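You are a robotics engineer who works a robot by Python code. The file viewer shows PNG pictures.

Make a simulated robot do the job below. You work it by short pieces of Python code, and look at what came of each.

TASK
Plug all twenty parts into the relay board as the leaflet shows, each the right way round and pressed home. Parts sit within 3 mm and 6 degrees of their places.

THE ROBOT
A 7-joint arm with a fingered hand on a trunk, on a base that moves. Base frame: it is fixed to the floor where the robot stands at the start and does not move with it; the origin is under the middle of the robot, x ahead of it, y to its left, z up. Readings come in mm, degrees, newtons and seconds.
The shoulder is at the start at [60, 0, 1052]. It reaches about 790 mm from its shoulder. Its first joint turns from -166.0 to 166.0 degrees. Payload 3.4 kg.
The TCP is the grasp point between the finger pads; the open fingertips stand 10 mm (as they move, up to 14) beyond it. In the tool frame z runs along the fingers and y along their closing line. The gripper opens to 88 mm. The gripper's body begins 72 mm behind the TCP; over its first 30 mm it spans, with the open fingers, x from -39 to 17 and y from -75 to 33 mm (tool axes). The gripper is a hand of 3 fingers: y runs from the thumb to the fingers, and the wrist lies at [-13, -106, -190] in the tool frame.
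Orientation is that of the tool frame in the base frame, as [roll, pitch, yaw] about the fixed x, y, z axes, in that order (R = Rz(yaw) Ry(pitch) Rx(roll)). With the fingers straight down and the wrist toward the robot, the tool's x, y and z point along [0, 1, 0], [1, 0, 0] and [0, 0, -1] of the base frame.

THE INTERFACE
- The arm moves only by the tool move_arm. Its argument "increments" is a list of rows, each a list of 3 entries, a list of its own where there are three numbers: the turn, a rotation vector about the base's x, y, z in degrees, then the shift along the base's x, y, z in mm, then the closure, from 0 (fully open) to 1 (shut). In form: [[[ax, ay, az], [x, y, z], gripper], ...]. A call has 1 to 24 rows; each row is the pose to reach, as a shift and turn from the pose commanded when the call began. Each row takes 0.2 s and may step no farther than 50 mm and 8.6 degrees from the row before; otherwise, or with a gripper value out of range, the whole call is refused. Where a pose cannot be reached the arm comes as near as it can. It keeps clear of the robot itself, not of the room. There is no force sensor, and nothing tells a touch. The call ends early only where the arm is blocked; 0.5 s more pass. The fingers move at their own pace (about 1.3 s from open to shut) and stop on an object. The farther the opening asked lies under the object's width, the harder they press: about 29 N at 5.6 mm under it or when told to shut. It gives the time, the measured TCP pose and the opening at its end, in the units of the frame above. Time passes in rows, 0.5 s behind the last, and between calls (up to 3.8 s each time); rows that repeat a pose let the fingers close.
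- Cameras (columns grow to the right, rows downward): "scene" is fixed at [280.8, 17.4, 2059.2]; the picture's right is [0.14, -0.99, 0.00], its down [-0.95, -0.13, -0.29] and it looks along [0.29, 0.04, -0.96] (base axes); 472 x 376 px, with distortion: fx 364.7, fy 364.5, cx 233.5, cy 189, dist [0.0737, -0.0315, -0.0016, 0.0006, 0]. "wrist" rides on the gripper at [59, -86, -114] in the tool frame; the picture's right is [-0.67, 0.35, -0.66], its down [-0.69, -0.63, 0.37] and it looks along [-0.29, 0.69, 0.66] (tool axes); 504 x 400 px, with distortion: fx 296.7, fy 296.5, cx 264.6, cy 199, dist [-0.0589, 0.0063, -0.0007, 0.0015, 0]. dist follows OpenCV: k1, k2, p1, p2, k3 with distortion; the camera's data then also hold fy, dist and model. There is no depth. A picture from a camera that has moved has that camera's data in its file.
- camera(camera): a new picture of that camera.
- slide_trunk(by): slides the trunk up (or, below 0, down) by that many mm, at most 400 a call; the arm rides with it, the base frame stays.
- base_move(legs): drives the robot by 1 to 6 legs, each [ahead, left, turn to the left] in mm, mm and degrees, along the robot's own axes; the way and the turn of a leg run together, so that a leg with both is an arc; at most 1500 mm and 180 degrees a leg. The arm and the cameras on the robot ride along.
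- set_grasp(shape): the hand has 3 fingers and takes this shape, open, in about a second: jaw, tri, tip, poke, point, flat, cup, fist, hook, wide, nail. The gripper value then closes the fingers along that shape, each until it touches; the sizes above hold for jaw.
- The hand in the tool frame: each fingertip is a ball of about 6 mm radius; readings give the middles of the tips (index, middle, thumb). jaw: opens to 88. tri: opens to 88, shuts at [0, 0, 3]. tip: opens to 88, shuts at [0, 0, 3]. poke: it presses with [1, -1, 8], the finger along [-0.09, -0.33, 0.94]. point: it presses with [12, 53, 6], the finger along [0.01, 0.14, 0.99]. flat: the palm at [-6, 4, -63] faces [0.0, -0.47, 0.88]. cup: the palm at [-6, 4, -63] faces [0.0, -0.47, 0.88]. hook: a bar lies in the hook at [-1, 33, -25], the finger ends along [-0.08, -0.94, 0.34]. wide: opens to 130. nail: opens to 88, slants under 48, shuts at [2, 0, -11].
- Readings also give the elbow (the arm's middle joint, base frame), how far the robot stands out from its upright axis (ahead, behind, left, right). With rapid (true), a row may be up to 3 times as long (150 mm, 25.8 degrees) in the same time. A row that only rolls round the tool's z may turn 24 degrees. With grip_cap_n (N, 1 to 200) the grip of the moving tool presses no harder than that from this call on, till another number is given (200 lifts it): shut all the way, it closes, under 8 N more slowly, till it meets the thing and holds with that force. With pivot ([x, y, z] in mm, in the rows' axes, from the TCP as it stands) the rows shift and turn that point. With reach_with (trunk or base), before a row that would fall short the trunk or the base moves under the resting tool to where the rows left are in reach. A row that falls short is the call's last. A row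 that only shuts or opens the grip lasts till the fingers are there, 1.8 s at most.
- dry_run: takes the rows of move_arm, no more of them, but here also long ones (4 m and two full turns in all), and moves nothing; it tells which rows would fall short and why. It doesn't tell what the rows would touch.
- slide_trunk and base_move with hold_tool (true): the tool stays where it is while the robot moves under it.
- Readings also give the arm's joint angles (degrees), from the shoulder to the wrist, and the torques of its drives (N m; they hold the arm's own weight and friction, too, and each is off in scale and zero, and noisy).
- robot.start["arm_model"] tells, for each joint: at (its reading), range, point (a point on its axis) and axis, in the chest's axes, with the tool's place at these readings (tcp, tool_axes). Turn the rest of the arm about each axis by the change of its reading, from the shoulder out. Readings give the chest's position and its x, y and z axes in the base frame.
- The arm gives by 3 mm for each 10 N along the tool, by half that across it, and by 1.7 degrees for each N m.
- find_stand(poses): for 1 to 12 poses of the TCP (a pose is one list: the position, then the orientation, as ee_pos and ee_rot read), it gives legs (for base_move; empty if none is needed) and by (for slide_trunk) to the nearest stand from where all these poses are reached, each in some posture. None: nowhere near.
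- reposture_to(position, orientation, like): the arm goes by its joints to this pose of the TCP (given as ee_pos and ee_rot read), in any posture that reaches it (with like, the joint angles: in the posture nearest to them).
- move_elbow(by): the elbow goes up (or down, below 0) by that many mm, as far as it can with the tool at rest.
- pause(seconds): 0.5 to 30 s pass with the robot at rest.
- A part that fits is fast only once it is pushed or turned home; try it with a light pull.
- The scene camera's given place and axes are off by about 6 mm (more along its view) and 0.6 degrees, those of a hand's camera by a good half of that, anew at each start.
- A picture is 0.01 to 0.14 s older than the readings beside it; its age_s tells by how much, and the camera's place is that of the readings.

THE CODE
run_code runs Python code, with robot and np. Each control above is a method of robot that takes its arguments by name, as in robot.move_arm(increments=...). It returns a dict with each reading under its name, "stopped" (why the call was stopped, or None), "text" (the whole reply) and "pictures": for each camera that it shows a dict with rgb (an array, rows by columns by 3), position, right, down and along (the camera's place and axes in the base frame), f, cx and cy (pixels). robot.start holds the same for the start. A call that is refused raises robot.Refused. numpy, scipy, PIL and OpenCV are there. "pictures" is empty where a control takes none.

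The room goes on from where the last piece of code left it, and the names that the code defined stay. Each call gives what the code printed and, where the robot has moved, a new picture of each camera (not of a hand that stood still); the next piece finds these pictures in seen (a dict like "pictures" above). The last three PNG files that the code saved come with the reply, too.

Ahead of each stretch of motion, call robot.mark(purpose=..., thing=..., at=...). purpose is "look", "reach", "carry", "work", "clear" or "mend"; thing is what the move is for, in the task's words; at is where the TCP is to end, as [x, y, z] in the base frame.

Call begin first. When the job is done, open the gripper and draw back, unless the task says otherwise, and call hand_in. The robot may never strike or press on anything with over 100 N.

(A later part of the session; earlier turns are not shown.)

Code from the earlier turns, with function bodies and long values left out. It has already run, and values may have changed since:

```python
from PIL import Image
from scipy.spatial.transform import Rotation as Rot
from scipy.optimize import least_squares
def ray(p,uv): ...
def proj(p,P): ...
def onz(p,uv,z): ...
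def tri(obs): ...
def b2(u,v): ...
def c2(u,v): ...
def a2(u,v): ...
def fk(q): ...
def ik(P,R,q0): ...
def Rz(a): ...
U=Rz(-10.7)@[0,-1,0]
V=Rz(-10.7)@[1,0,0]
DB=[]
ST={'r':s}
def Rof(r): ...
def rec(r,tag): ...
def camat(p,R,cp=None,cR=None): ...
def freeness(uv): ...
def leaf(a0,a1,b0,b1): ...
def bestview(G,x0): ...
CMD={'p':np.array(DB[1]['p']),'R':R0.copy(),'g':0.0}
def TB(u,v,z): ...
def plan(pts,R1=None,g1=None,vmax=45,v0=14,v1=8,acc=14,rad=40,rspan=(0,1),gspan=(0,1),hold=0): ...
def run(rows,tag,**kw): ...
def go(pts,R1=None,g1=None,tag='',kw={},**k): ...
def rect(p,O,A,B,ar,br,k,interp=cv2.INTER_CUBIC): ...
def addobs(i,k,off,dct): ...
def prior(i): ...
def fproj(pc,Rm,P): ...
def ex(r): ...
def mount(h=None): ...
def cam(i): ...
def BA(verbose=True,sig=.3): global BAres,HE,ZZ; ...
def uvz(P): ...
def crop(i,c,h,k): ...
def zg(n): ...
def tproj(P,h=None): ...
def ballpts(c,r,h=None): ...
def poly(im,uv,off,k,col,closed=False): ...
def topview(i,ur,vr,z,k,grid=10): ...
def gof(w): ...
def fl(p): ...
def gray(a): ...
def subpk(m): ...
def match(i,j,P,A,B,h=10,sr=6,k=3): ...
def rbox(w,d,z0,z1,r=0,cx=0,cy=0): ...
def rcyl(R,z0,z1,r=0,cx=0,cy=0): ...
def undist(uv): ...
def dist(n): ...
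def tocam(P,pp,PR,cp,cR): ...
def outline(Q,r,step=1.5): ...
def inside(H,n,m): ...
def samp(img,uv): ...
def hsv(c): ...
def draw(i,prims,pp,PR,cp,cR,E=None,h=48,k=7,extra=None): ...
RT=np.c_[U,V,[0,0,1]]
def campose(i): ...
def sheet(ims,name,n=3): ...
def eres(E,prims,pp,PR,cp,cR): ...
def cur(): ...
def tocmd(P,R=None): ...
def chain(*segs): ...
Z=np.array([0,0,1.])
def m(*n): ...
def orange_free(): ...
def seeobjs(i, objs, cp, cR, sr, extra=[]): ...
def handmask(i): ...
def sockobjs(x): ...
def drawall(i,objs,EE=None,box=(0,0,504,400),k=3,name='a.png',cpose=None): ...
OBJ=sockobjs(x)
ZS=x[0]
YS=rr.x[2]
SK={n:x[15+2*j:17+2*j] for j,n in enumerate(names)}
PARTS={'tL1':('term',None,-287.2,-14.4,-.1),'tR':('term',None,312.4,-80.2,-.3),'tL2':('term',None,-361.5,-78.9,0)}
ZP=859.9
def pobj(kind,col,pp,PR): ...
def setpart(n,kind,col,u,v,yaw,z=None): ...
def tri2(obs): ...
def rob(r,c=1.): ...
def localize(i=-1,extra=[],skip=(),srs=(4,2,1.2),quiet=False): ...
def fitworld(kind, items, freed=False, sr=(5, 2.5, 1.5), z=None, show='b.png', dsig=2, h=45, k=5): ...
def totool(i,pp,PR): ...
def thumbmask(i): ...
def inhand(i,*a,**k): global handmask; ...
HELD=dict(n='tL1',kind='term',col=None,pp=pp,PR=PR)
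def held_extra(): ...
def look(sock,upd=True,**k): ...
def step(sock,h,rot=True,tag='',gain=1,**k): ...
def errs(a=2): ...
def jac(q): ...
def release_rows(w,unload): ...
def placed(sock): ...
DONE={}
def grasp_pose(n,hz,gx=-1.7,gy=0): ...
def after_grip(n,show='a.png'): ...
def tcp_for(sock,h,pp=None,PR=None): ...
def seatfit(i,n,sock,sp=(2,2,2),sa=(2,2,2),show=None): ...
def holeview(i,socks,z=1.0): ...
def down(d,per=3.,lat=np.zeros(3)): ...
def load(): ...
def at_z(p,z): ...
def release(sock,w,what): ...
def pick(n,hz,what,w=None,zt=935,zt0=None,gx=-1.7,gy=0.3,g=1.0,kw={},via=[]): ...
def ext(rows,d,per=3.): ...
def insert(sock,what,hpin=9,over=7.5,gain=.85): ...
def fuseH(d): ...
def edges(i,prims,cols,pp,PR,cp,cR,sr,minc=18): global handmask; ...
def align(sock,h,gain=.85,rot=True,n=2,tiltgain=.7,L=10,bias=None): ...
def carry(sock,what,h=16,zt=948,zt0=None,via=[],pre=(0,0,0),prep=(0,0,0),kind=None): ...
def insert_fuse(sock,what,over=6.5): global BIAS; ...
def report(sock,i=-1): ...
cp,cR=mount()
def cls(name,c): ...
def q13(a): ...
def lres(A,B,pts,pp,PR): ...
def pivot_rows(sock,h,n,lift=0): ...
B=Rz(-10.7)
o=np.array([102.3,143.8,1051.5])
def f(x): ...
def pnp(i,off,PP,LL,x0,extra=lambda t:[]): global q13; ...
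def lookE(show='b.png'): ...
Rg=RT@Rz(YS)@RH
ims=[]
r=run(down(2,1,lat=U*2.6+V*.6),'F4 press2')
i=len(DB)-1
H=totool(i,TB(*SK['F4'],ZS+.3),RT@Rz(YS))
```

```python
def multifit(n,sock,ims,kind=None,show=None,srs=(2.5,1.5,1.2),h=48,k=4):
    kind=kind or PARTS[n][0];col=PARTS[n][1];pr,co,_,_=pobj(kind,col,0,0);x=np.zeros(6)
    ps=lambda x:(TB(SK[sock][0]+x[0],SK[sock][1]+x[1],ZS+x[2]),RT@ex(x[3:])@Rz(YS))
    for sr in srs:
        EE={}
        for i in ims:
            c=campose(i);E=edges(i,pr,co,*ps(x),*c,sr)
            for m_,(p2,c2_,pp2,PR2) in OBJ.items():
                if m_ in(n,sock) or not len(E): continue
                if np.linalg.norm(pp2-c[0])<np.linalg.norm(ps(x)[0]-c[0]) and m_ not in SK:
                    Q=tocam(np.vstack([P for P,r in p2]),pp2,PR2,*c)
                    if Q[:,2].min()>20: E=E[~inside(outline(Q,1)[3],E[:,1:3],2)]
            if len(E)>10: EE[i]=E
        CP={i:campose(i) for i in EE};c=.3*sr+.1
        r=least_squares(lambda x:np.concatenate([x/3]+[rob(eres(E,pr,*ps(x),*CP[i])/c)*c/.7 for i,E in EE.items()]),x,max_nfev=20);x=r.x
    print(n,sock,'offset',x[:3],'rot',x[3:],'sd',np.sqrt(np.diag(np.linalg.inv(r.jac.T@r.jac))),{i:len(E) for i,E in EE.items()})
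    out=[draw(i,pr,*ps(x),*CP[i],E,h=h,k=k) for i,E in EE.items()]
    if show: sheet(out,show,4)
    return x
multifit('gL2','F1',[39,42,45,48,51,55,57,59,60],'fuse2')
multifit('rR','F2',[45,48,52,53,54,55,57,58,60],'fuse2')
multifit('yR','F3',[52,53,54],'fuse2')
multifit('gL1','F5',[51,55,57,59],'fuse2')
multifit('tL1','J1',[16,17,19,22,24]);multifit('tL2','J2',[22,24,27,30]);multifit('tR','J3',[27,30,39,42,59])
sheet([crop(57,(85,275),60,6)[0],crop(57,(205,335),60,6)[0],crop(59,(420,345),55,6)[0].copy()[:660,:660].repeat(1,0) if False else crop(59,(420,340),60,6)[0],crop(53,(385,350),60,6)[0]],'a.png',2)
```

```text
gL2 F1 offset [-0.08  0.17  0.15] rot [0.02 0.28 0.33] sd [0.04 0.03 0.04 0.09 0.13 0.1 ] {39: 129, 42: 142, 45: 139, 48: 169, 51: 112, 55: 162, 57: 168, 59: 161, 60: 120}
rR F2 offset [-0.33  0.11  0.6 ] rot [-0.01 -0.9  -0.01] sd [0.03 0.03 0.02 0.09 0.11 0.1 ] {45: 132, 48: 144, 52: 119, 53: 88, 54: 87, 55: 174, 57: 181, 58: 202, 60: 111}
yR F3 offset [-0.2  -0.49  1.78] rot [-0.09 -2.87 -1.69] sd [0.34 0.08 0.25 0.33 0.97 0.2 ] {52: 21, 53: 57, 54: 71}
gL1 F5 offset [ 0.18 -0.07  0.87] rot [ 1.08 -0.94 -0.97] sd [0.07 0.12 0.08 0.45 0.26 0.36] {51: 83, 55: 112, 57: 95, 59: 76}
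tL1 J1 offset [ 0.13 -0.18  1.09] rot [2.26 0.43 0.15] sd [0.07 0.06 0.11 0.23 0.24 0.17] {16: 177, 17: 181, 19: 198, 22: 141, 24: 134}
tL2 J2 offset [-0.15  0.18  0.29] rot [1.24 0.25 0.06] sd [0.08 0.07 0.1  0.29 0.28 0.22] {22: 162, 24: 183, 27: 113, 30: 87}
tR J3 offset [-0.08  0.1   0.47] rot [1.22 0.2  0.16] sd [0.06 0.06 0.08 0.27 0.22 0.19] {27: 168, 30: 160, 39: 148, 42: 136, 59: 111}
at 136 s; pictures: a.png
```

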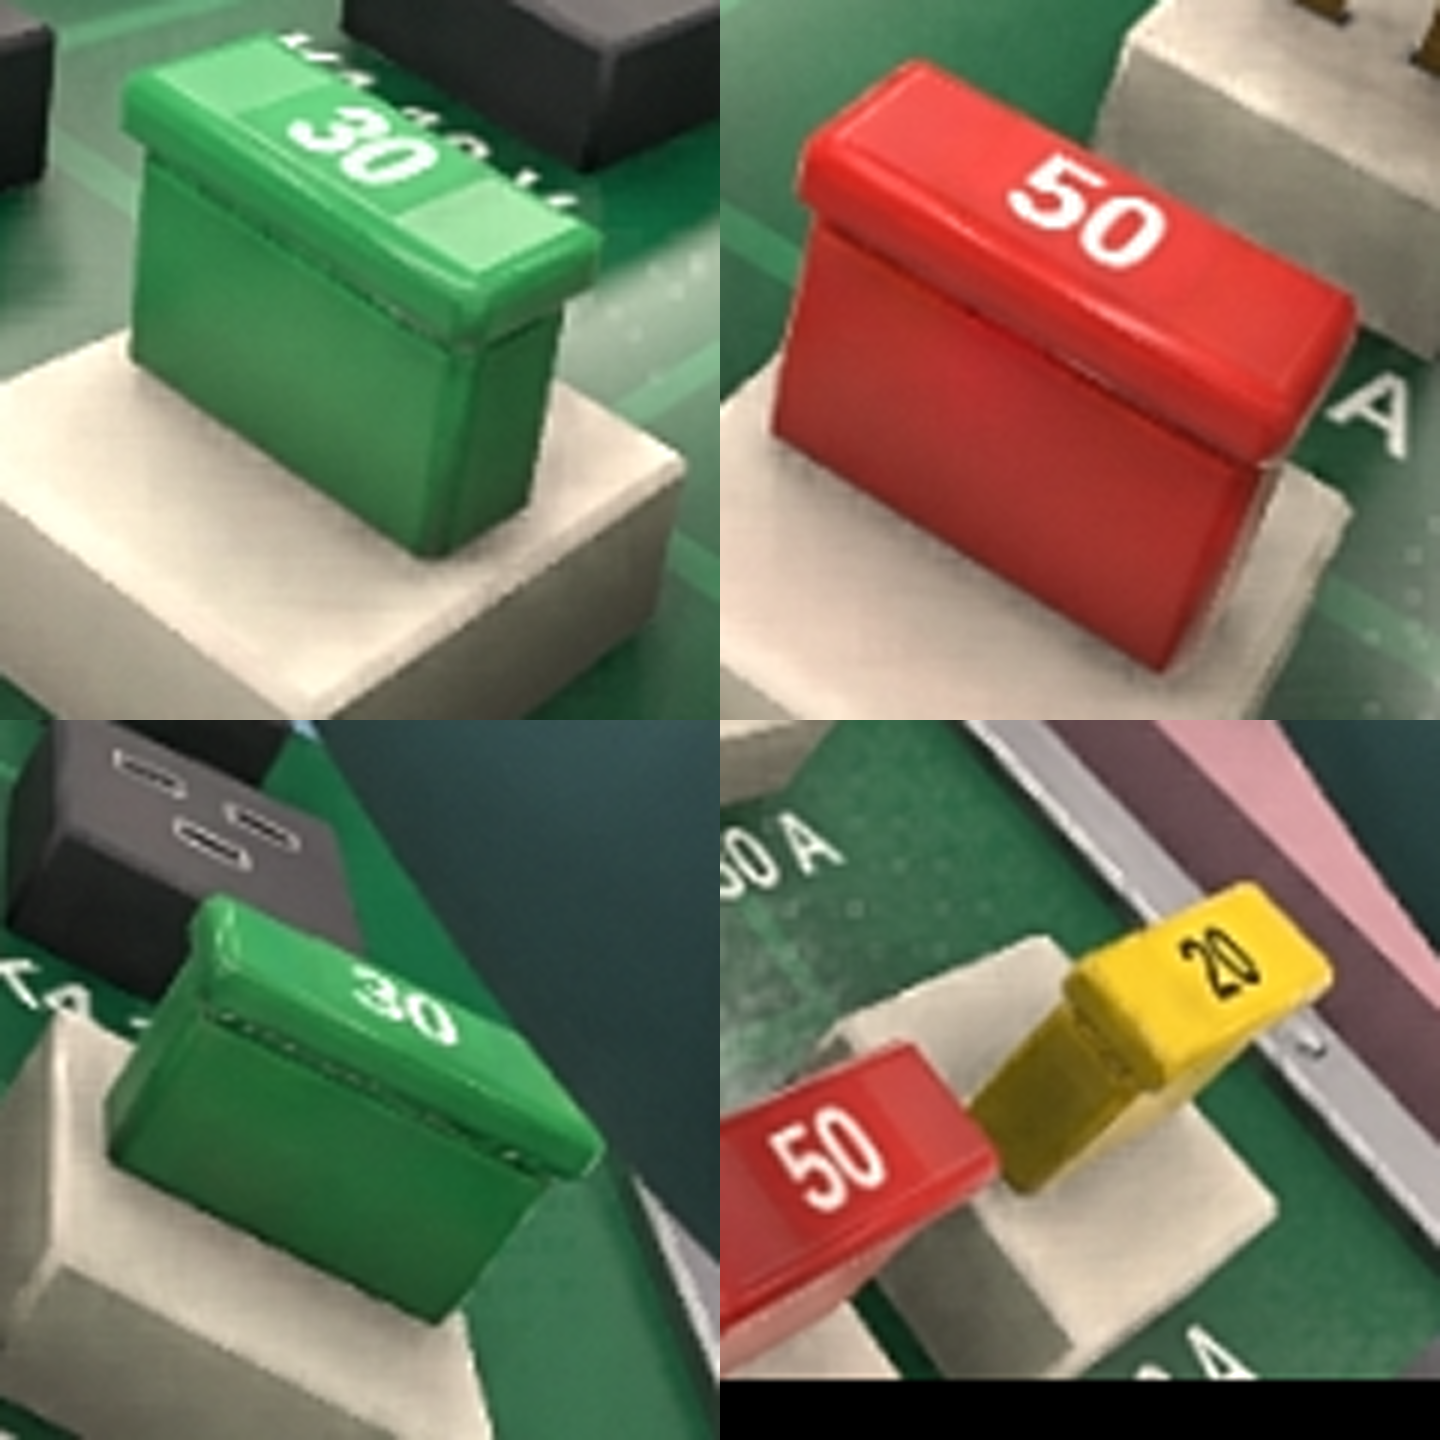

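```python
def multifit(n,sock,ims,kind=None,show=None,srs=(2.5,1.5,1.2),h=48,k=4,sig=(3,3,3,3,3,3,1),base=None):
    kind=kind or PARTS[n][0];col=PARTS[n][1];pr,co,_,_=pobj(kind,col,0,0);x=np.zeros(7);b=np.r_[SK[sock],ZS] if base is None else np.array(base)
    ps=lambda x:(TB(*(b+x[:3])),RT@ex(x[3:6])@Rz(YS))
    for sr in srs:
        EE={}
        for i in ims:
            c=campose(i);E=edges(i,pr,co,*ps(x),*c,sr)
            for m_,(p2,c2_,pp2,PR2) in OBJ.items():
                if m_ in(n,sock) or not len(E) or base is not None: continue
                if np.linalg.norm(pp2-c[0])<np.linalg.norm(ps(x)[0]-c[0]) and m_ not in SK:
                    Q=tocam(np.vstack([P for P,r in p2]),pp2,PR2,*c)
                    if Q[:,2].min()>20: E=E[~inside(outline(Q,1)[3],E[:,1:3],2)]
            if len(E)>10: EE[i]=E
        CP={i:campose(i) for i in EE};c=.3*sr+.1
        r=least_squares(lambda x:np.concatenate([x/sig]+[rob((eres(E,pr,*ps(x),*CP[i])+x[6])/c)*c/.7 for i,E in EE.items()]),x,max_nfev=20);x=r.x
    print(n,sock,'offset',x[:3],'rot',x[3:6],'swell %.2f'%x[6],'sd',np.sqrt(np.diag(np.linalg.inv(r.jac.T@r.jac)))[:6],{i:len(E) for i,E in EE.items()})
    if show: sheet([draw(i,pr,*ps(x),*CP[i],E,h=h,k=k) for i,E in EE.items()],show,4)
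    return x
sg=(.5,.3,3,.5,3,.5,1)
multifit('gL2','F1',[39,42,45,48,51,55,57,59,60],'fuse2',sig=sg)
multifit('rR','F2',[45,48,52,53,54,55,57,58,60],'fuse2',sig=sg)
multifit('yR','F3',[52,53,54,58],'fuse2',sig=sg,show='a.png',h=55)
multifit('gL1','F5',[51,55,56,57,59,60],'fuse2',sig=sg)
sg=(.3,.2,3,.3,3,.5,1)
multifit('tL1','J1',[16,17,19,22,24],sig=sg);multifit('tL2','J2',[22,24,27,30],sig=sg);multifit('tR','J3',[27,30,39,42,59],sig=sg)
```

```text
gL2 F1 offset [-0.09  0.29  0.07] rot [0.39 0.26 0.23] swell 0.13 sd [0.04 0.05 0.04 0.13 0.13 0.1 ] {39: 128, 42: 142, 45: 140, 48: 173, 51: 110, 55: 164, 57: 163, 59: 163, 60: 119}
rR F2 offset [-0.3   0.15  0.59] rot [ 0.18 -0.84  0.03] swell 0.08 sd [0.03 0.03 0.03 0.11 0.12 0.1 ] {45: 133, 48: 146, 52: 117, 53: 88, 54: 83, 55: 173, 57: 178, 58: 193, 60: 112}
yR F3 offset [ 0.23 -0.02  0.28] rot [ 0.24 -0.09  0.09] swell 0.32 sd [0.07 0.09 0.06 0.27 0.24 0.23] {52: 19, 53: 49, 54: 63, 58: 100}
gL1 F5 offset [ 0.19 -0.13  0.8 ] rot [ 0.18 -0.42 -0.54] swell -0.11 sd [0.06 0.11 0.07 0.33 0.23 0.28] {51: 86, 55: 112, 56: 106, 57: 97, 59: 73, 60: 43}
tL1 J1 offset [ 0.07 -0.15  0.74] rot [0.97 0.34 0.13] swell -0.07 sd [0.07 0.08 0.12 0.22 0.23 0.17] {16: 175, 17: 183, 19: 198, 22: 144, 24: 139}
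tL2 J2 offset [-0.25  0.29 -0.06] rot [ 0.53 -0.06 -0.13] swell 0.09 sd [0.08 0.08 0.1  0.25 0.26 0.2 ] {22: 161, 24: 188, 27: 108, 30: 83}
tR J3 offset [-0.04  0.03  0.37] rot [ 0.23 -0.02 -0.  ] swell -0.08 sd [0.06 0.07 0.08 0.23 0.2  0.18] {27: 169, 30: 161, 39: 149, 42: 144, 59: 114}
at 136 s; pictures: a.png
```

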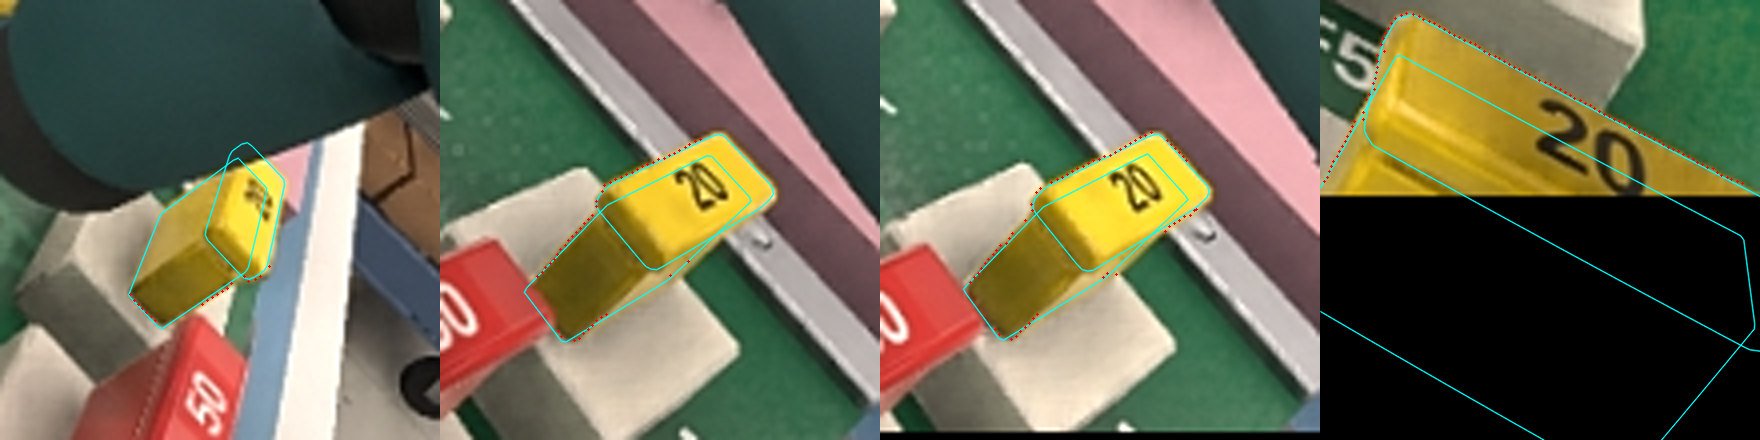

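```python
def hfit(i,sock,kind=None,col=None,tilt=True):
    i=i%len(DB);kind=kind or HELD['kind'];col=col or HELD['col'];H=totool(i,TB(*SK[sock],ZS+.3),RT@Rz(YS))
    pr,co,_,_=pobj(kind,col,0,0);x=np.zeros(7);ps=lambda x:(TB(SK[sock][0]+x[0],SK[sock][1]+x[1],ZS+x[2]),RT@ex(x[3:6])@Rz(YS));c_=campose(i)
    global handmask
    sv=handmask;handmask=thumbmask
    try:
        for sr in (4,2.5,1.5,1.2):
            E=edges(i,pr,co,*ps(x),*c_,sr);c=.3*sr+.1
            x=least_squares(lambda x:np.r_[x/[.15,.05,5,.1,3 if tilt else .1,.1,.1],rob((eres(E,pr,*ps(x),*c_)+x[6])/c)*c/.7],x,max_nfev=20).x
    finally: handmask=sv
    print('   hfit',i,sock,'h %.2f tilt %.1f u %.2f'%(x[2],x[4],x[0]),len(E));return x
for i in (62,63): hfit(i,'F4','fuse2','yellow')
for i,sk,c in [(30,'F1','green'),(36,'F5','green'),(42,'F2','red'),(48,'F3','yellow')]: hfit(i,sk,'fuse2',c)
for i,sk in [(12,'J1'),(13,'J1'),(14,'J1'),(19,'J2'),(24,'J3')]: hfit(i,sk,'term','green')
r=run(down(2.6,1.3),'F4 press3',grip_cap_n=30);print(r['fingertips']);localize(-1,held_extra());hfit(-1,'F4','fuse2','yellow');print(load())
```

```text
hfit 62 F4 h 0.30 tilt -2.9 u -0.09 69
   hfit 63 F4 h -0.04 tilt -0.4 u -0.13 65
   hfit 30 F1 h 0.30 tilt -0.2 u -0.07 59
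   hfit 36 F5 h 1.01 tilt -0.9 u 0.06 61
   hfit 42 F2 h 1.19 tilt -2.7 u -0.15 55
   hfit 48 F3 h -0.13 tilt 0.1 u 0.13 51
   hfit 12 J1 h 2.84 tilt -3.1 u -0.25 70
   hfit 13 J1 h 0.85 tilt 0.4 u -0.09 72
   hfit 14 J1 h 0.96 tilt 0.1 u -0.13 87
   hfit 19 J2 h 0.44 tilt -0.2 u -0.11 70
   hfit 24 J3 h 0.25 tilt -0.3 u -0.26 64
64 F4 press3 t 136.6 pos [573.3, -69.1, 893.5] rot [179.4, -6.9, 79.1] open 1.9 q [48.2, 24.5, 25.9, 113.8, -137.9, -16.4, 117.4] stopped None
   rows 2 meas-cmd [ 2.08 -0.14  9.54] cam-cmd [2.26 0.67 8.22] rot [-0.21 -0.57 -0.25] tq [1.93, -0.65, -2.32, 2.87, -0.94, 0.22, -0.38]
[[5.2, 5.8, 3.8], [-9.1, 6.0, 3.5], [-0.7, -8.6, 2.0]]
loc 64 d [-0.45  0.72 -0.08 -0.03  0.1  -0.02] uvz [115.05  -5.8  892.76] rot [ 0.51  6.89 -0.01] C1:77/0.21 C2:58/0.16 F1:173/0.33 F2:91/0.17 F3:22/0.37 F4:63/0.47 F5:42/0.34 K1:195/0.16 K2:131/0.27 K3:53/0.38 U2:70/0.14 X2:22/0.18 X3:164/0.15 gL2:11/0.77 gL1:25/0.37 rR:23/0.39
   hfit 64 F4 h 0.10 tilt -0.4 u -0.15 70
[-1.29  1.51  8.8 ]
at 137 s; pictures: scene, wrist
```

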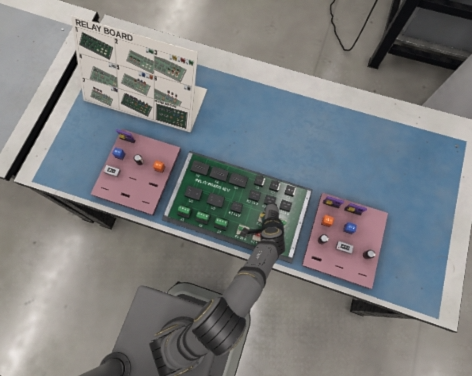

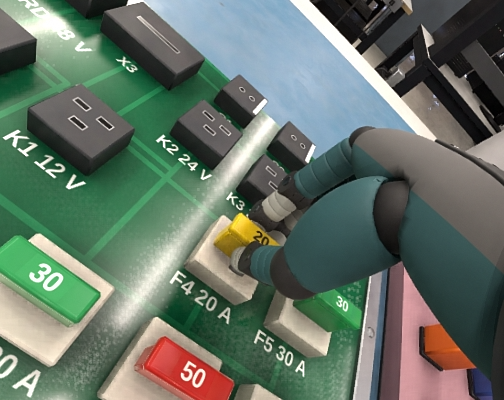

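```python
HELD['kind']='fuse'
release('F4',26,'yellow fuse in F4')
def toppress(sock,top,what,depth=9.5,zt=926,close=False,du=0.):
    P=TB(SK[sock][0]+du,SK[sock][1],ZS+top+8.7)-Rg@[-1.3,-.4,0];robot.mark(purpose='work',thing=what,at=fl(P))
    G=P-RT@[.2,.8,-.2];c=CMD['p']
    rows=chain(([at_z(c,zt),at_z(G,zt),G+Z*2],Rg,1.0,dict(v0=8,vmax=40,acc=9,v1=4,rad=[12,10],rspan=(.15,.7),gspan=(.3,.55) if close else (0,1))))
    rows=ext(rows,2+depth,3.)
    t=robot.dry_run(increments=rows)['text'];assert t.startswith('every row'),t
    r=run(rows,sock+' top press',grip_cap_n=200);print(r['fingertips']);localize(-1,skip=[DONE[sock]]);print('load',load())
    kind,col=PARTS[DONE[sock]][:2];kind='fuse2' if kind=='fuse' else kind;x=hfit(-1,sock,kind,col);i=len(DB)-1
    Image.fromarray(draw(i,pobj(kind,col,0,0)[0],*totool(i,TB(*SK[sock],ZS+.1),RT@Rz(YS)),cp,cR,h=50,k=8)).save('a.png');return x
toppress('F5',23.3,'press green fuse fully home in F5',close=True,zt=930)
```

```text
65 release F4 t 138.5 pos [572.4, -69.4, 892.4] rot [180.0, -6.9, 79.1] open 28.3 q [47.5, 23.9, 25.1, 114.0, -138.2, -16.8, 118.0] stopped None
   rows 3 meas-cmd [ 1.18 -0.44 -1.06] cam-cmd [ 0.54  1.18 -1.44] rot [-0.1   0.02 -0.18] tq [0.17, -7.78, 1.19, -4.14, 0.16, 0.15, 0.01]
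66 F5 top press t 141.0 pos [562.9, -119.2, 910.7] rot [179.3, 0.1, 78.7] open 0.1 q [44.2, 22.6, 17.3, 110.2, -142.9, -18.1, 118.1] stopped None
   rows 10 meas-cmd [ 1.44 -1.39  8.84] cam-cmd [ 1.79 -1.49  7.73] rot [-0.23 -0.67 -0.58] tq [0.86, 0.13, -0.7, 2.98, -0.91, -0.75, -0.44]
[[4.1, 3.4, 3.6], [-8.7, -6.6, -0.9], [1.0, -3.2, 1.9]]
loc 66 d [-0.18  0.63 -0.24 -0.08  0.06  0.06] uvz [166.68  -6.26 909.9 ] rot [ 0.69 -0.19 -0.33] C1:102/0.16 C2:73/0.14 C3:73/0.16 F2:149/0.54 F3:88/0.24 F4:98/0.28 F5:82/0.30 K1:90/0.27 K2:141/0.28 K3:127/0.24 K4:64/0.29 X3:59/0.15 cR1:57/0.23 oR:77/0.30 bR:59/0.33 yR:22/0.37 yL:54/0.23
load [0.53 1.56 8.04]
   hfit 66 F5 h 0.41 tilt -1.4 u 0.02 65
at 141 s; pictures: scene, wrist, a.png
```

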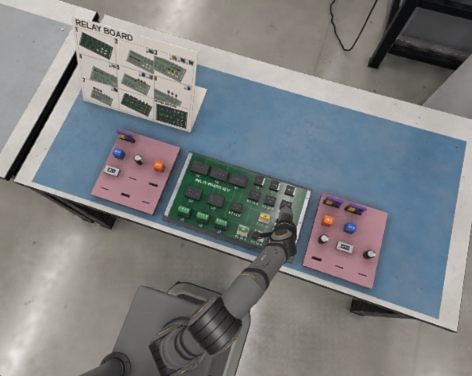

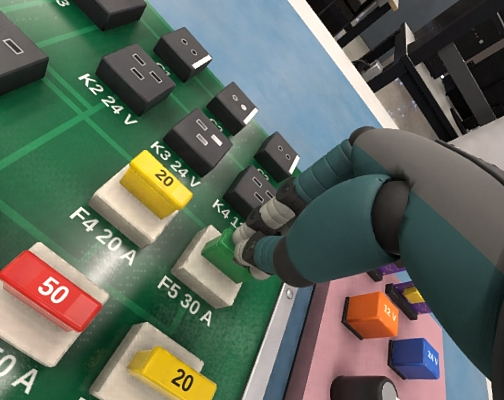

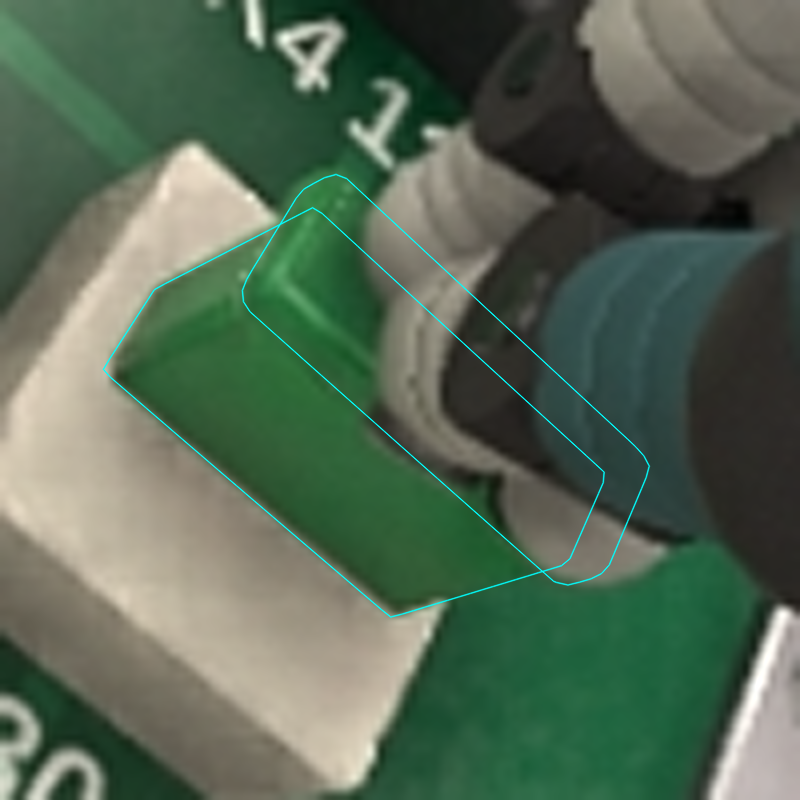

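```python
rows=[[[0,0,0],fl(Z*z+U*u),1.0] for z,u in [(6,0),(11,.5),(11.5,2),(8,2.2),(4.5,2.2),(1.5,2.2),(0,2.2)]]
r=run(rows,'F5 top press2',grip_cap_n=3);print(r['fingertips']);localize(-1,skip=['gL1']);print(load());hfit(-1,'F5','fuse2','green');i=len(DB)-1
Image.fromarray(draw(i,pobj('fuse2','green',0,0)[0],*totool(i,TB(*SK['F5'],ZS+.1),RT@Rz(YS)),cp,cR,h=50,k=8)).save('b.png')
```

```text
67 F5 top press2 t 142.6 pos [561.3, -122.1, 909.2] rot [179.5, 0.2, 78.9] open 0.1 q [43.6, 22.7, 16.4, 109.8, -142.8, -18.7, 117.8] stopped None
   rows 7 meas-cmd [ 0.24 -2.09  7.34] cam-cmd [-0.   -1.61  7.18] rot [-0.29 -0.45 -0.38] tq [-0.32, 0.31, -0.77, 2.06, -0.63, -0.7, -0.21]
[[5.5, 1.8, 2.7], [-9.5, -4.5, 1.1], [0.8, -3.0, 1.7]]
loc 67 d [0.87 0.84 0.64 0.03 0.05 0.06] uvz [169.2   -6.65 909.76] rot [ 0.47 -0.27 -0.14] C1:103/0.17 C2:80/0.16 C3:75/0.15 F2:140/0.69 F3:131/0.30 F4:115/0.22 F5:106/0.24 K1:87/0.28 K2:134/0.18 K3:125/0.24 K4:61/0.25 X3:62/0.16 cR1:56/0.11 oR:70/0.34 bR:54/0.18 yR:22/0.45 yL:53/0.16
[0.81 1.15 7.9 ]
   hfit 67 F5 h -0.24 tilt 0.0 u 0.15 68
at 143 s; pictures: scene, wrist, b.png
```

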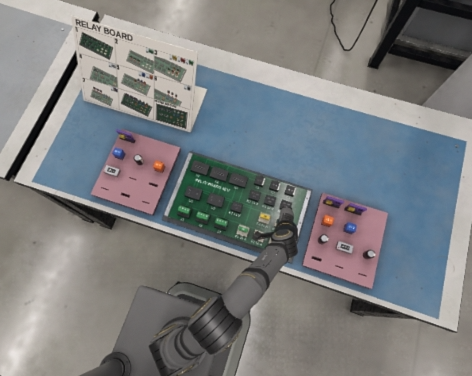

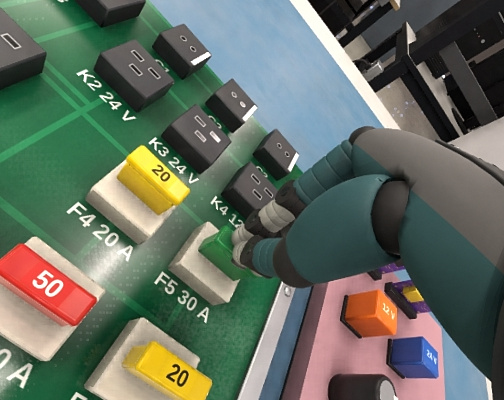

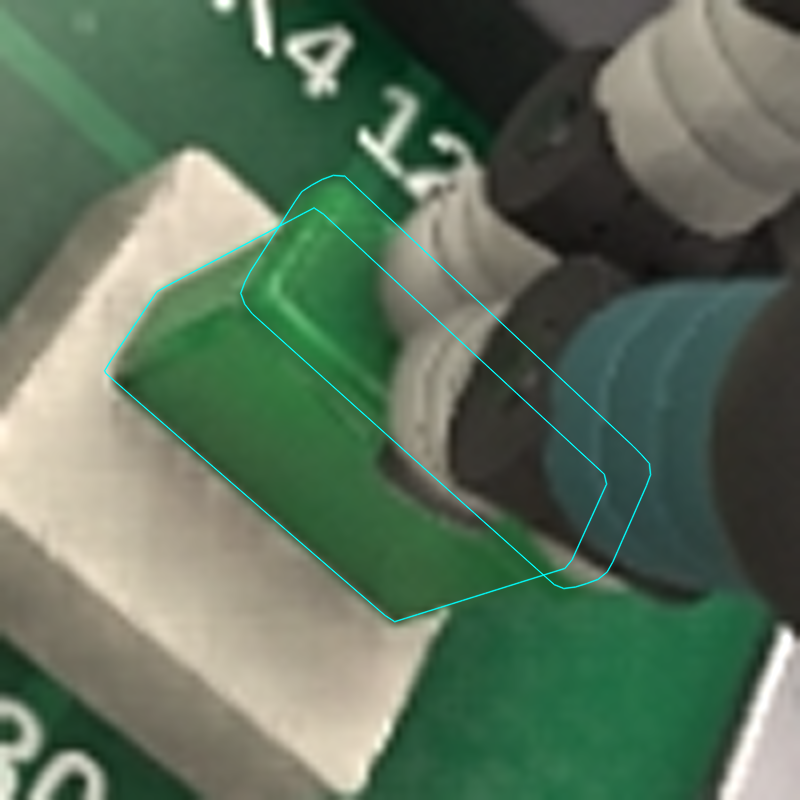

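```python
def toppress(sock,top,what,depth=9.5,zt=926,du=2.2,name='a.png'):
    P=TB(SK[sock][0]+du,SK[sock][1],ZS+top+8.7)-Rg@[-1.3,-.4,0];robot.mark(purpose='work',thing=what,at=fl(P))
    G=P-RT@[.2,.8,-.2];c=CMD['p']
    rows=ext(chain(([at_z(c,zt),at_z(G,zt),G+Z*2],Rg,1.0,dict(v0=8,vmax=42,acc=10,v1=4,rad=[10,10],rspan=(.15,.7)))),2+depth,3.)
    t=robot.dry_run(increments=rows)['text'];assert t.startswith('every row'),t
    r=run(rows,sock+' top press',grip_cap_n=3);print(r['fingertips']);localize(-1,skip=[DONE[sock]]);print('load',load())
    kind,col=PARTS[DONE[sock]][:2];kind='fuse2' if kind=='fuse' else kind;x=hfit(-1,sock,kind,col);i=len(DB)-1
    Image.fromarray(draw(i,pobj(kind,col,0,0)[0],*totool(i,TB(*SK[sock],ZS+.1),RT@Rz(YS)),cp,cR,h=50,k=7)).save(name);return x
x=toppress('F2',23.3,'press red fuse fully home in F2',zt=926,du=2.6)
if abs(x[2])<.45 and abs(x[4])<1.2: toppress('J1',20.8,'press terminal block fully home in J1',zt=930,du=1,name='b.png')
```

```text
68 F2 top press t 144.9 pos [510.6, -55.7, 911.8] rot [179.2, 0.0, 79.0] open 0.1 q [47.6, 7.8, 22.2, 130.3, -121.7, -14.9, 100.6] stopped None
   rows 10 meas-cmd [ 1.29 -1.09  9.94] cam-cmd [ 1.93 -0.85  8.72] rot [-0.15 -0.79 -0.28] tq [1.0, 3.79, -0.73, 5.32, -1.06, -0.12, -0.4]
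[[4.9, 0.9, 3.6], [-9.1, 0.0, 1.8], [-1.1, -5.8, 3.6]]
loc 68 d [-0.47  1.17 -0.09 -0.03  0.06  0.07] uvz [113.32 -69.72 911.1 ] rot [ 0.76 -0.1  -0.07] C1:47/0.30 C2:44/0.27 C3:19/0.23 F1:116/0.25 F2:76/0.18 F3:54/0.18 F4:29/0.31 J3:82/0.45 K1:144/0.13 K2:76/0.20 K3:51/0.32 U2:100/0.21 X3:115/0.15 cR1:61/0.13 oR:20/0.32 dR:23/0.10 tR:83/0.39 gL2:51/0.33 yR:40/0.12
load [-0.41  1.09  9.24]
   hfit 68 F2 h 0.30 tilt -0.3 u -0.05 72
69 J1 top press t 148.6 pos [557.4, 201.4, 910.8] rot [179.7, -0.2, 79.1] open 0.1 q [82.7, -30.1, 101.2, 129.9, -123.5, -14.7, 158.2] stopped None
   rows 15 meas-cmd [-0.57 -1.03 11.44] cam-cmd [ 1.7   0.58 10.11] rot [ 0.14 -0.33 -0.18] tq [1.75, 0.82, 1.96, 4.21, -0.46, -1.38, -0.28]
[[5.3, 3.8, 3.6], [-8.8, 2.4, 2.9], [0.1, -4.5, 1.4]]
loc 69 d [-0.05  0.8  -0.17  0.06 -0.08  0.02] uvz [-148.53  -70.32  909.96] rot [ 0.34  0.27 -0.05] F1:8/0.21 F4:35/0.13 J1:87/0.14 J2:72/0.15 J3:41/0.14 K1:72/0.19 K2:8/0.18 U1:81/0.18 U2:13/0.13 X1:110/0.13 oL:86/0.18 tL2:32/0.29 tR:35/0.18
load [-0.66  0.4  10.6 ]
   hfit 69 J1 h 0.51 tilt 0.1 u 0.09 97
at 149 s; pictures: scene, wrist, a.png, b.png
```

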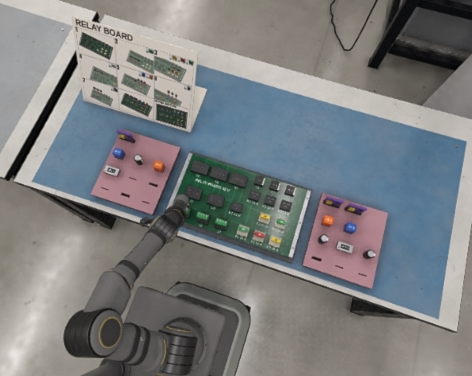

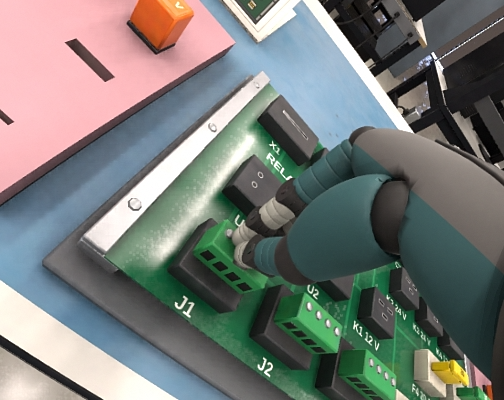

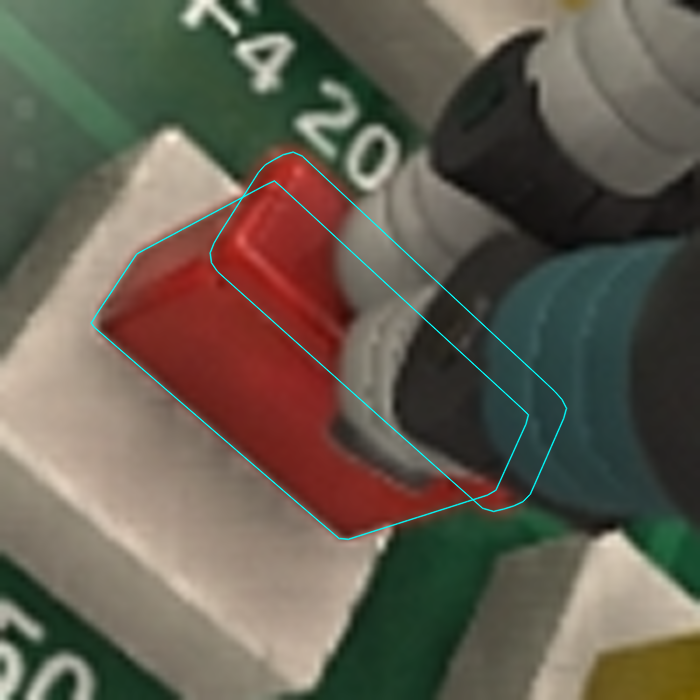

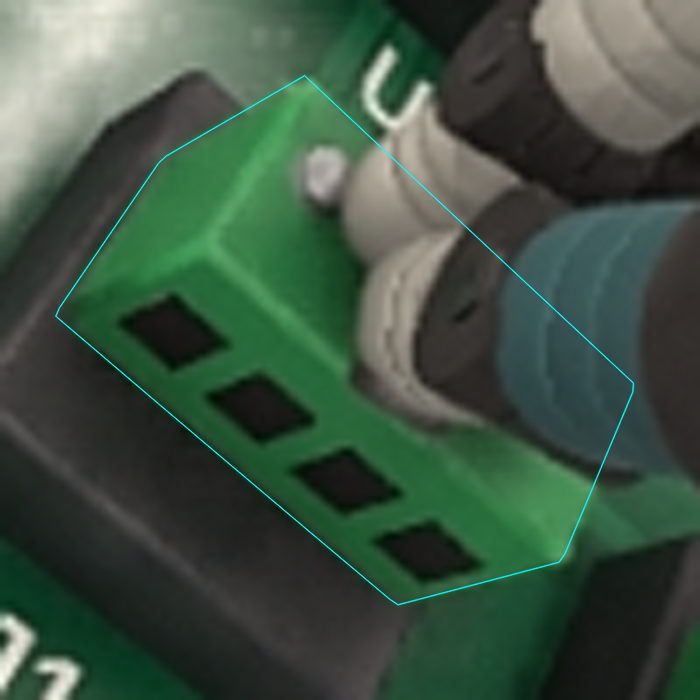

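```python
setpart('dL','dc',None,-436.7,-14.3,0);setpart('dR','dc',None,387.3,-15.6,0)
OFF=RT@np.array([.4,1.6,-.7])
pick('dL',12.4,'converter for U1',w=42,zt=932,gy=-.2,gx=-1.5,kw=dict(grip_cap_n=27))
print(ST['r']['elbow'])
```

```text
would fall short: row 5, 6, 7, 8, 9, 10, 11, 12, 13 (row 5: joint 2, 7 at its end (1 is at the shoulder); short by 18.0 mm and 0.0 degrees; another posture of the arm reaches the last pose; with reach_with the robot looks for a place from which the rows are in reach)
fingertips at the last pose, as now bent (base frame): [[670.0, 481.0, 869.0], [666.0, 468.0, 870.0], [662.0, 478.0, 871.0]]
Traceback (most recent call last):
  File "code84", line 4, in <module>
    pick('dL',12.4,'converter for U1',w=42,zt=932,gy=-.2,gx=-1.5,kw=dict(grip_cap_n=27))
    ~~~~^^^^^^^^^^^^^^^^^^^^^^^^^^^^^^^^^^^^^^^^^^^^^^^^^^^^^^^^^^^^^^^^^^^^^^^^^^^^^^^^
  File "code40", line 13, in pick
    if not t.startswith('every row'): print(t);raise Exception('reach')
                                               ^^^^^^^^^^^^^^^^^^^^^^^^
Exception: reach
at 149 s; pictures: scene, wrist
```

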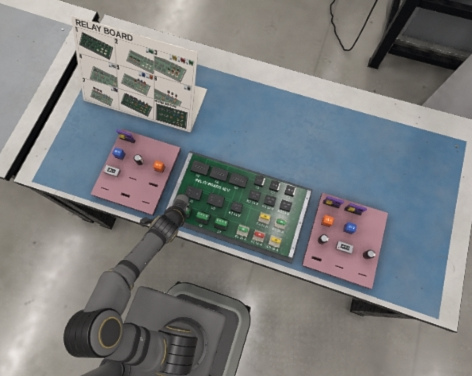

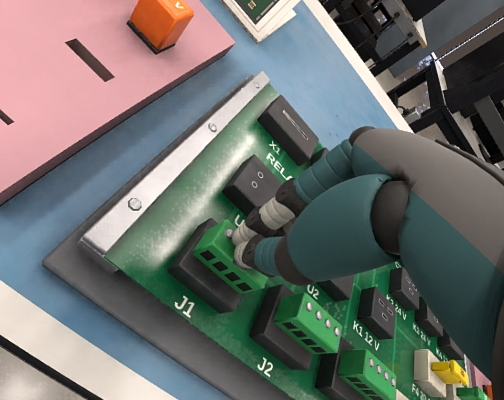

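```python
q0,e=ik(B.T@(at_z(CMD['p'],965)-o),B.T@CMD['R'],np.array(DB[-1]['q']));print(q0.round())
Pt=at_z(grasp_pose('dL',12.4,-1.5,-.2)[0],965)
for like in ([-20,55,48,80,-86,60,95],[-45,40,10,75,-60,55,85],[0,55,70,75,-100,70,95]):
    q1,e=ik(B.T@(Pt-o),B.T@Rg,np.array(like,float));print(q1.round(),round(e,1))
    print(np.array([np.r_[uvz(B@fk(q0+(q1-q0)*f)[0]+o),uvz(B@fk(q0+(q1-q0)*f)[2][3]+o)] for f in np.linspace(0,1,7)]).round())
```

```text
[  69.  -36.   82.  128. -129.  -28.  163.]
[-29.  59.  52.  53. -79.  72.  77.] 0.0
[[-148.  -71.  965. -157. -468. 1265.]
 [-280.  -29. 1101.  -91. -470. 1299.]
 [-341.  -11. 1226.  -37. -434. 1312.]
 [-355.   23. 1278.  -13. -374. 1304.]
 [-370.   60. 1232.  -27. -310. 1275.]
 [-406.   57. 1112.  -76. -265. 1228.]
 [-438.  -14.  965. -144. -255. 1166.]]
[-43.  51.  18.  53. -50.  61.  71.] 0.0
[[-148.  -71.  965. -157. -468. 1265.]
 [-266.  -22. 1120.  -92. -476. 1298.]
 [-303.    7. 1241.  -39. -444. 1312.]
 [-307.   52. 1269.  -19. -386. 1307.]
 [-331.   86. 1203.  -40. -327. 1283.]
 [-383.   68. 1085.  -95. -290. 1243.]
 [-438.  -14.  965. -167. -292. 1189.]]
[-25.  67.  69.  53. -95.  79.  77.] 0.0
[[-148.  -71.  965. -157. -468. 1265.]
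 [-289.  -34. 1093.  -89. -466. 1300.]
 [-362.  -24. 1221.  -32. -427. 1312.]
 [-379.    4. 1287.   -7. -363. 1301.]
 [-389.   46. 1252.  -21. -296. 1266.]
 [-415.   52. 1128.  -70. -249. 1212.]
 [-438.  -14.  965. -137. -239. 1144.]]
at 149 s; pictures: none, as the robot has not moved
```

```python
def selfmotion(q,sgn,n=60,st=4):
    q=np.array(q,float);P,R,_=fk(q);out=[];prev=None
    for k in range(n):
        J=jac(q);J[3:]*=4;nv=np.linalg.svd(J)[2][-1]
        if prev is None: nv*=sgn*np.sign(fk(q+nv*.1)[2][3][2]-fk(q)[2][3][2])
        elif nv@prev<0: nv=-nv
        prev=nv;q2,e=ik(P,R,q+nv*st)
        if e>.5 or np.abs(q2-q).max()<.3: break
        q=q2;out.append(np.r_[q,uvz(B@fk(q)[2][3]+o)])
    return np.array(out)
for zz in (930,965):
    qq,e=ik(B.T@(at_z(CMD['p'],zz)-o),B.T@CMD['R'],np.array(DB[-1]['q']));print(zz,qq.round());print(selfmotion(qq,1,40,6)[::3].round())
```

```text
930 [  75.  -32.   92.  130. -126.  -20.  161.]
[[  75.  -30.   93.  130. -131.  -18.  164. -143. -447. 1276.]
 [  76.  -27.   94.  130. -140.  -16.  172. -129. -443. 1284.]]
965 [  69.  -36.   82.  128. -129.  -28.  163.]
[[  69.  -34.   83.  128. -133.  -27.  166. -148. -466. 1271.]]
at 149 s; pictures: none, as the robot has not moved
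```

```python
z1=955
q0,e=ik(B.T@(at_z(CMD['p'],z1)-o),B.T@CMD['R'],np.array(DB[-1]['q']))
for (u,v) in [(-148,-70),(-200,-60),(-260,-50),(-320,-38),(-438,-14)]:
    Pt=TB(u,v,z1);qb,e=ik(B.T@(Pt-o),B.T@Rg,np.array([0,30,46,110,-80,40,95.]))
    cands=[qb]+[x[:7] for sg_ in (1,-1) for x in selfmotion(qb,sg_,12,10)[2::3]]
    res=[]
    for q1 in cands:
        tr=np.array([uvz(B@fk(q0+(q1-q0)*f)[0]+o) for f in np.linspace(0,1,11)]);ln=np.linspace(tr[0],tr[-1],11)
        res.append((np.linalg.norm(tr-ln,axis=1).max().round(),tr[:,2].min().round(),q1.round()))
    res.sort(key=lambda a:a[0]);print((u,v),res[:2])
```

```text
(-148, -70) [(np.float64(71.0), np.float64(955.0), array([ 60.,  12.,  90., 128., -63.,  31.,  76.])), (np.float64(76.0), np.float64(955.0), array([ 59.,  30.,  94., 128., -79.,  46.,  83.]))]
(-200, -60) [(np.float64(107.0), np.float64(955.0), array([ 39.,  33.,  84., 120., -81.,  52.,  88.])), (np.float64(111.0), np.float64(955.0), array([ 31.,  18.,  70., 120., -68.,  39.,  83.]))]
(-260, -50) [(np.float64(149.0), np.float64(955.0), array([ 18.,  34.,  70., 109., -79.,  55.,  90.])), (np.float64(151.0), np.float64(955.0), array([ 23.,  51.,  84., 109., -92.,  70.,  91.]))]
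(-320, -38) [(np.float64(196.0), np.float64(955.0), array([  4.,  46.,  68.,  95., -84.,  65.,  90.])), (np.float64(200.0), np.float64(955.0), array([ -7.,  34.,  50.,  95., -71.,  54.,  87.]))]
(-438, -14) [(np.float64(312.0), np.float64(955.0), array([-60.,  51., -16.,  54., -20.,  53.,  62.])), (np.float64(312.0), np.float64(955.0), array([-69.,  55., -35.,  54.,  -1.,  52.,  53.]))]
at 149 s; pictures: none, as the robot has not moved
```

```python
Pt=TB(-200,-60,955)
robot.mark(purpose='clear',thing='terminal block in J1',at=fl(at_z(CMD['p'],955)))
go([at_z(CMD['p'],955)],None,gof(42),tag='lift',v0=10,acc=10,v1=10,gspan=(.3,1),kw=dict(grip_cap_n=27))
robot.mark(purpose='reach',thing='converter for U1',at=fl(grasp_pose('dL',12.4)[0]))
def resync(r,tag,P=None,R=None):
    rec(r,tag);d=DB[-1];p,Rm=prior(len(DB)-1)
    CMD['p']=np.array(P,float) if P is not None else p-RT@[.4,.5,-.4];CMD['R']=R if R is not None else Rm;d['cp']=CMD['p'].copy();d['cR']=CMD['R'].copy()
r=robot.reposture_to(position=fl(Pt),orientation=fl(Rot.from_matrix(Rg).as_euler('xyz',degrees=True)),like=[31,18,70,120,-68,39,83])
resync(r,'reposture',Pt,Rg);localize(-1);print(load(),r['elbow'])
```

```text
70 lift t 150.7 pos [559.4, 201.2, 953.2] rot [179.9, 0.1, 79.1] open 39.9 q [72.4, -38.5, 85.1, 127.9, -122.3, -28.1, 158.6] stopped None
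   rows 4 meas-cmd [ 1.43 -1.23 -1.8 ] cam-cmd [ 1.13 -1.11 -2.98] rot [-0.12 -0.08 -0.18] tq [0.53, 4.52, -3.35, -3.94, 0.2, 0.53, -0.02]
71 reposture t 153.6 pos [577.6, 252.1, 954.7] rot [179.9, 0.0, 79.5] open 39.9 q [33.4, 21.5, 73.2, 119.6, -70.7, 42.0, 83.9] stopped None
loc 71 d [ 0.24  0.32 -0.27 -0.06 -0.04 -0.02] uvz [-200.44  -59.25  954.08] rot [ 0.06 -0.15  0.34] C1:9/0.25 C2:13/0.23 F4:28/0.14 J1:66/0.11 J2:34/0.18 J3:11/0.15 K1:87/0.15 K2:48/0.11 K3:19/0.15 K4:8/0.18 U1:53/0.16 U2:46/0.20 X1:28/0.12 cL:41/0.25 oL:95/0.14 tL1:14/0.52 tL2:14/0.31
[-0.44  0.75 -0.92] [260.6, 82.8, 1295.0]
at 154 s; pictures: scene, wrist
```

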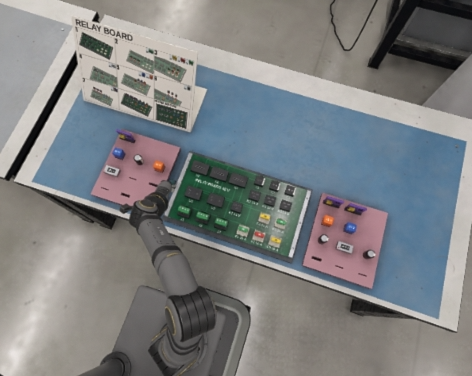

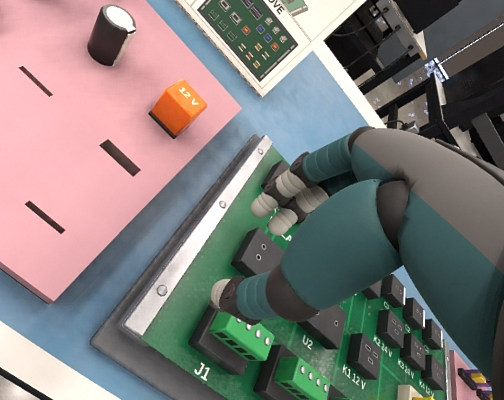

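```python
def pick(n,hz,what,w=None,zt=935,zt0=None,gx=-1.7,gy=0.3,g=1.0,kw={},via=[],lift=True):
    P,R=grasp_pose(n,hz,gx,gy);robot.mark(purpose='reach',thing=what,at=fl(P))
    G=P-OFF;c=CMD['p'];first=[at_z(c,zt0 or zt)] if lift else []
    rows=chain((first+via+[at_z(G,zt),G],R,None if w is None else gof(w),dict(v0=10,acc=14,v1=3,rad=[22]*len(first)+[60]*len(via)+[28],hold=1,rspan=(.1,.8),gspan=(.25,.7))),(None,None,g,{}))
    t=robot.dry_run(increments=rows)['text']
    if not t.startswith('every row'): print(t);raise Exception('reach')
    r=run(rows,'grip '+n,**kw);print(r['fingertips']);after_grip(n,'c.png')
OFF=RT@np.array([-.1,1.8,-1.])
pick('dL',12.4,'converter for U1',zt=925,gy=-.2,gx=-1.5,lift=False)
```

```text
72 grip dL t 157.5 pos [666.0, 477.4, 871.3] rot [179.9, 0.1, 79.5] open 19.3 q [-28.2, 66.8, 49.7, 58.8, -86.5, 64.8, 86.1] stopped None
   rows 11 meas-cmd [ 0.28 -0.03 -2.  ] cam-cmd [-0.32 -0.1  -3.59] rot [-0.12 -0.08  0.22] tq [0.22, -13.15, 3.39, -3.58, -0.4, -0.03, 0.01]
[[1.1, 17.3, 3.2], [-10.0, 16.5, 3.5], [0.6, -16.4, 2.1]]
loc 72 d [ 0.61  0.36 -0.25 -0.05  0.02  0.05] uvz [-438.5   -15.37  870.26] rot [ 0.   -0.22  0.43] oL:27/0.08 bL:48/0.16
H0 [-1.76  1.06 10.37]
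inhand 72 d [-0.1  -1.88  0.09 -0.85  0.71  5.22] sd [0.12 0.21 0.26 1.01 0.62 0.47] base at [-1.87 -0.87 10.46] n 79 med 0.2
at 158 s; pictures: scene, wrist, c.png
```

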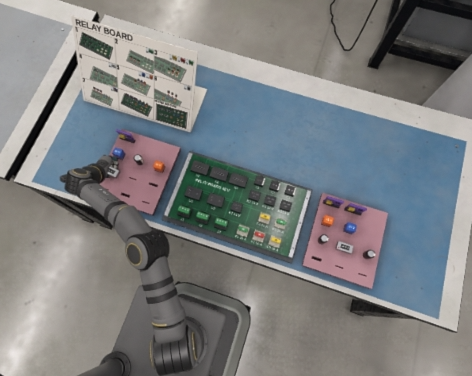

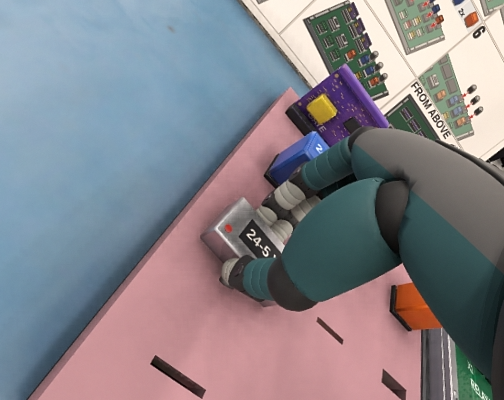

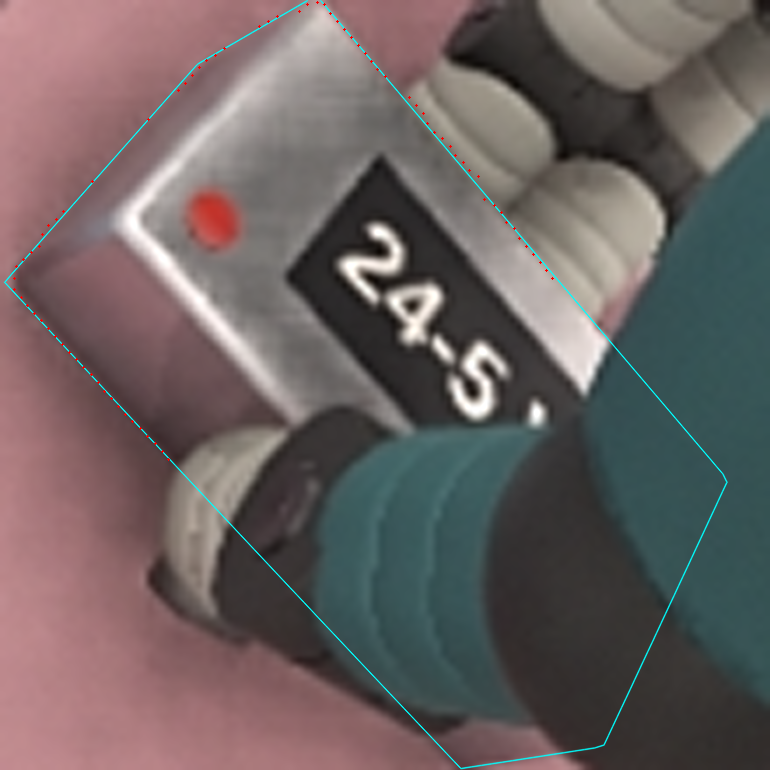

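```python
ims=[topview(15,(-468,-406),(-34,6),ZP+15.3,12,5),topview(38,(356,418),(-35.3,4.7),ZP+15.3,12,5)]
localize(50,quiet=True);ims+=[topview(50,(-468,-406),(-34,6),ZP+15.3,12,5),topview(45,(356,418),(-35.3,4.7),ZP+15.3,12,5)]
sheet(ims,'a.png',2)
```

```text
at 158 s; pictures: a.png
```

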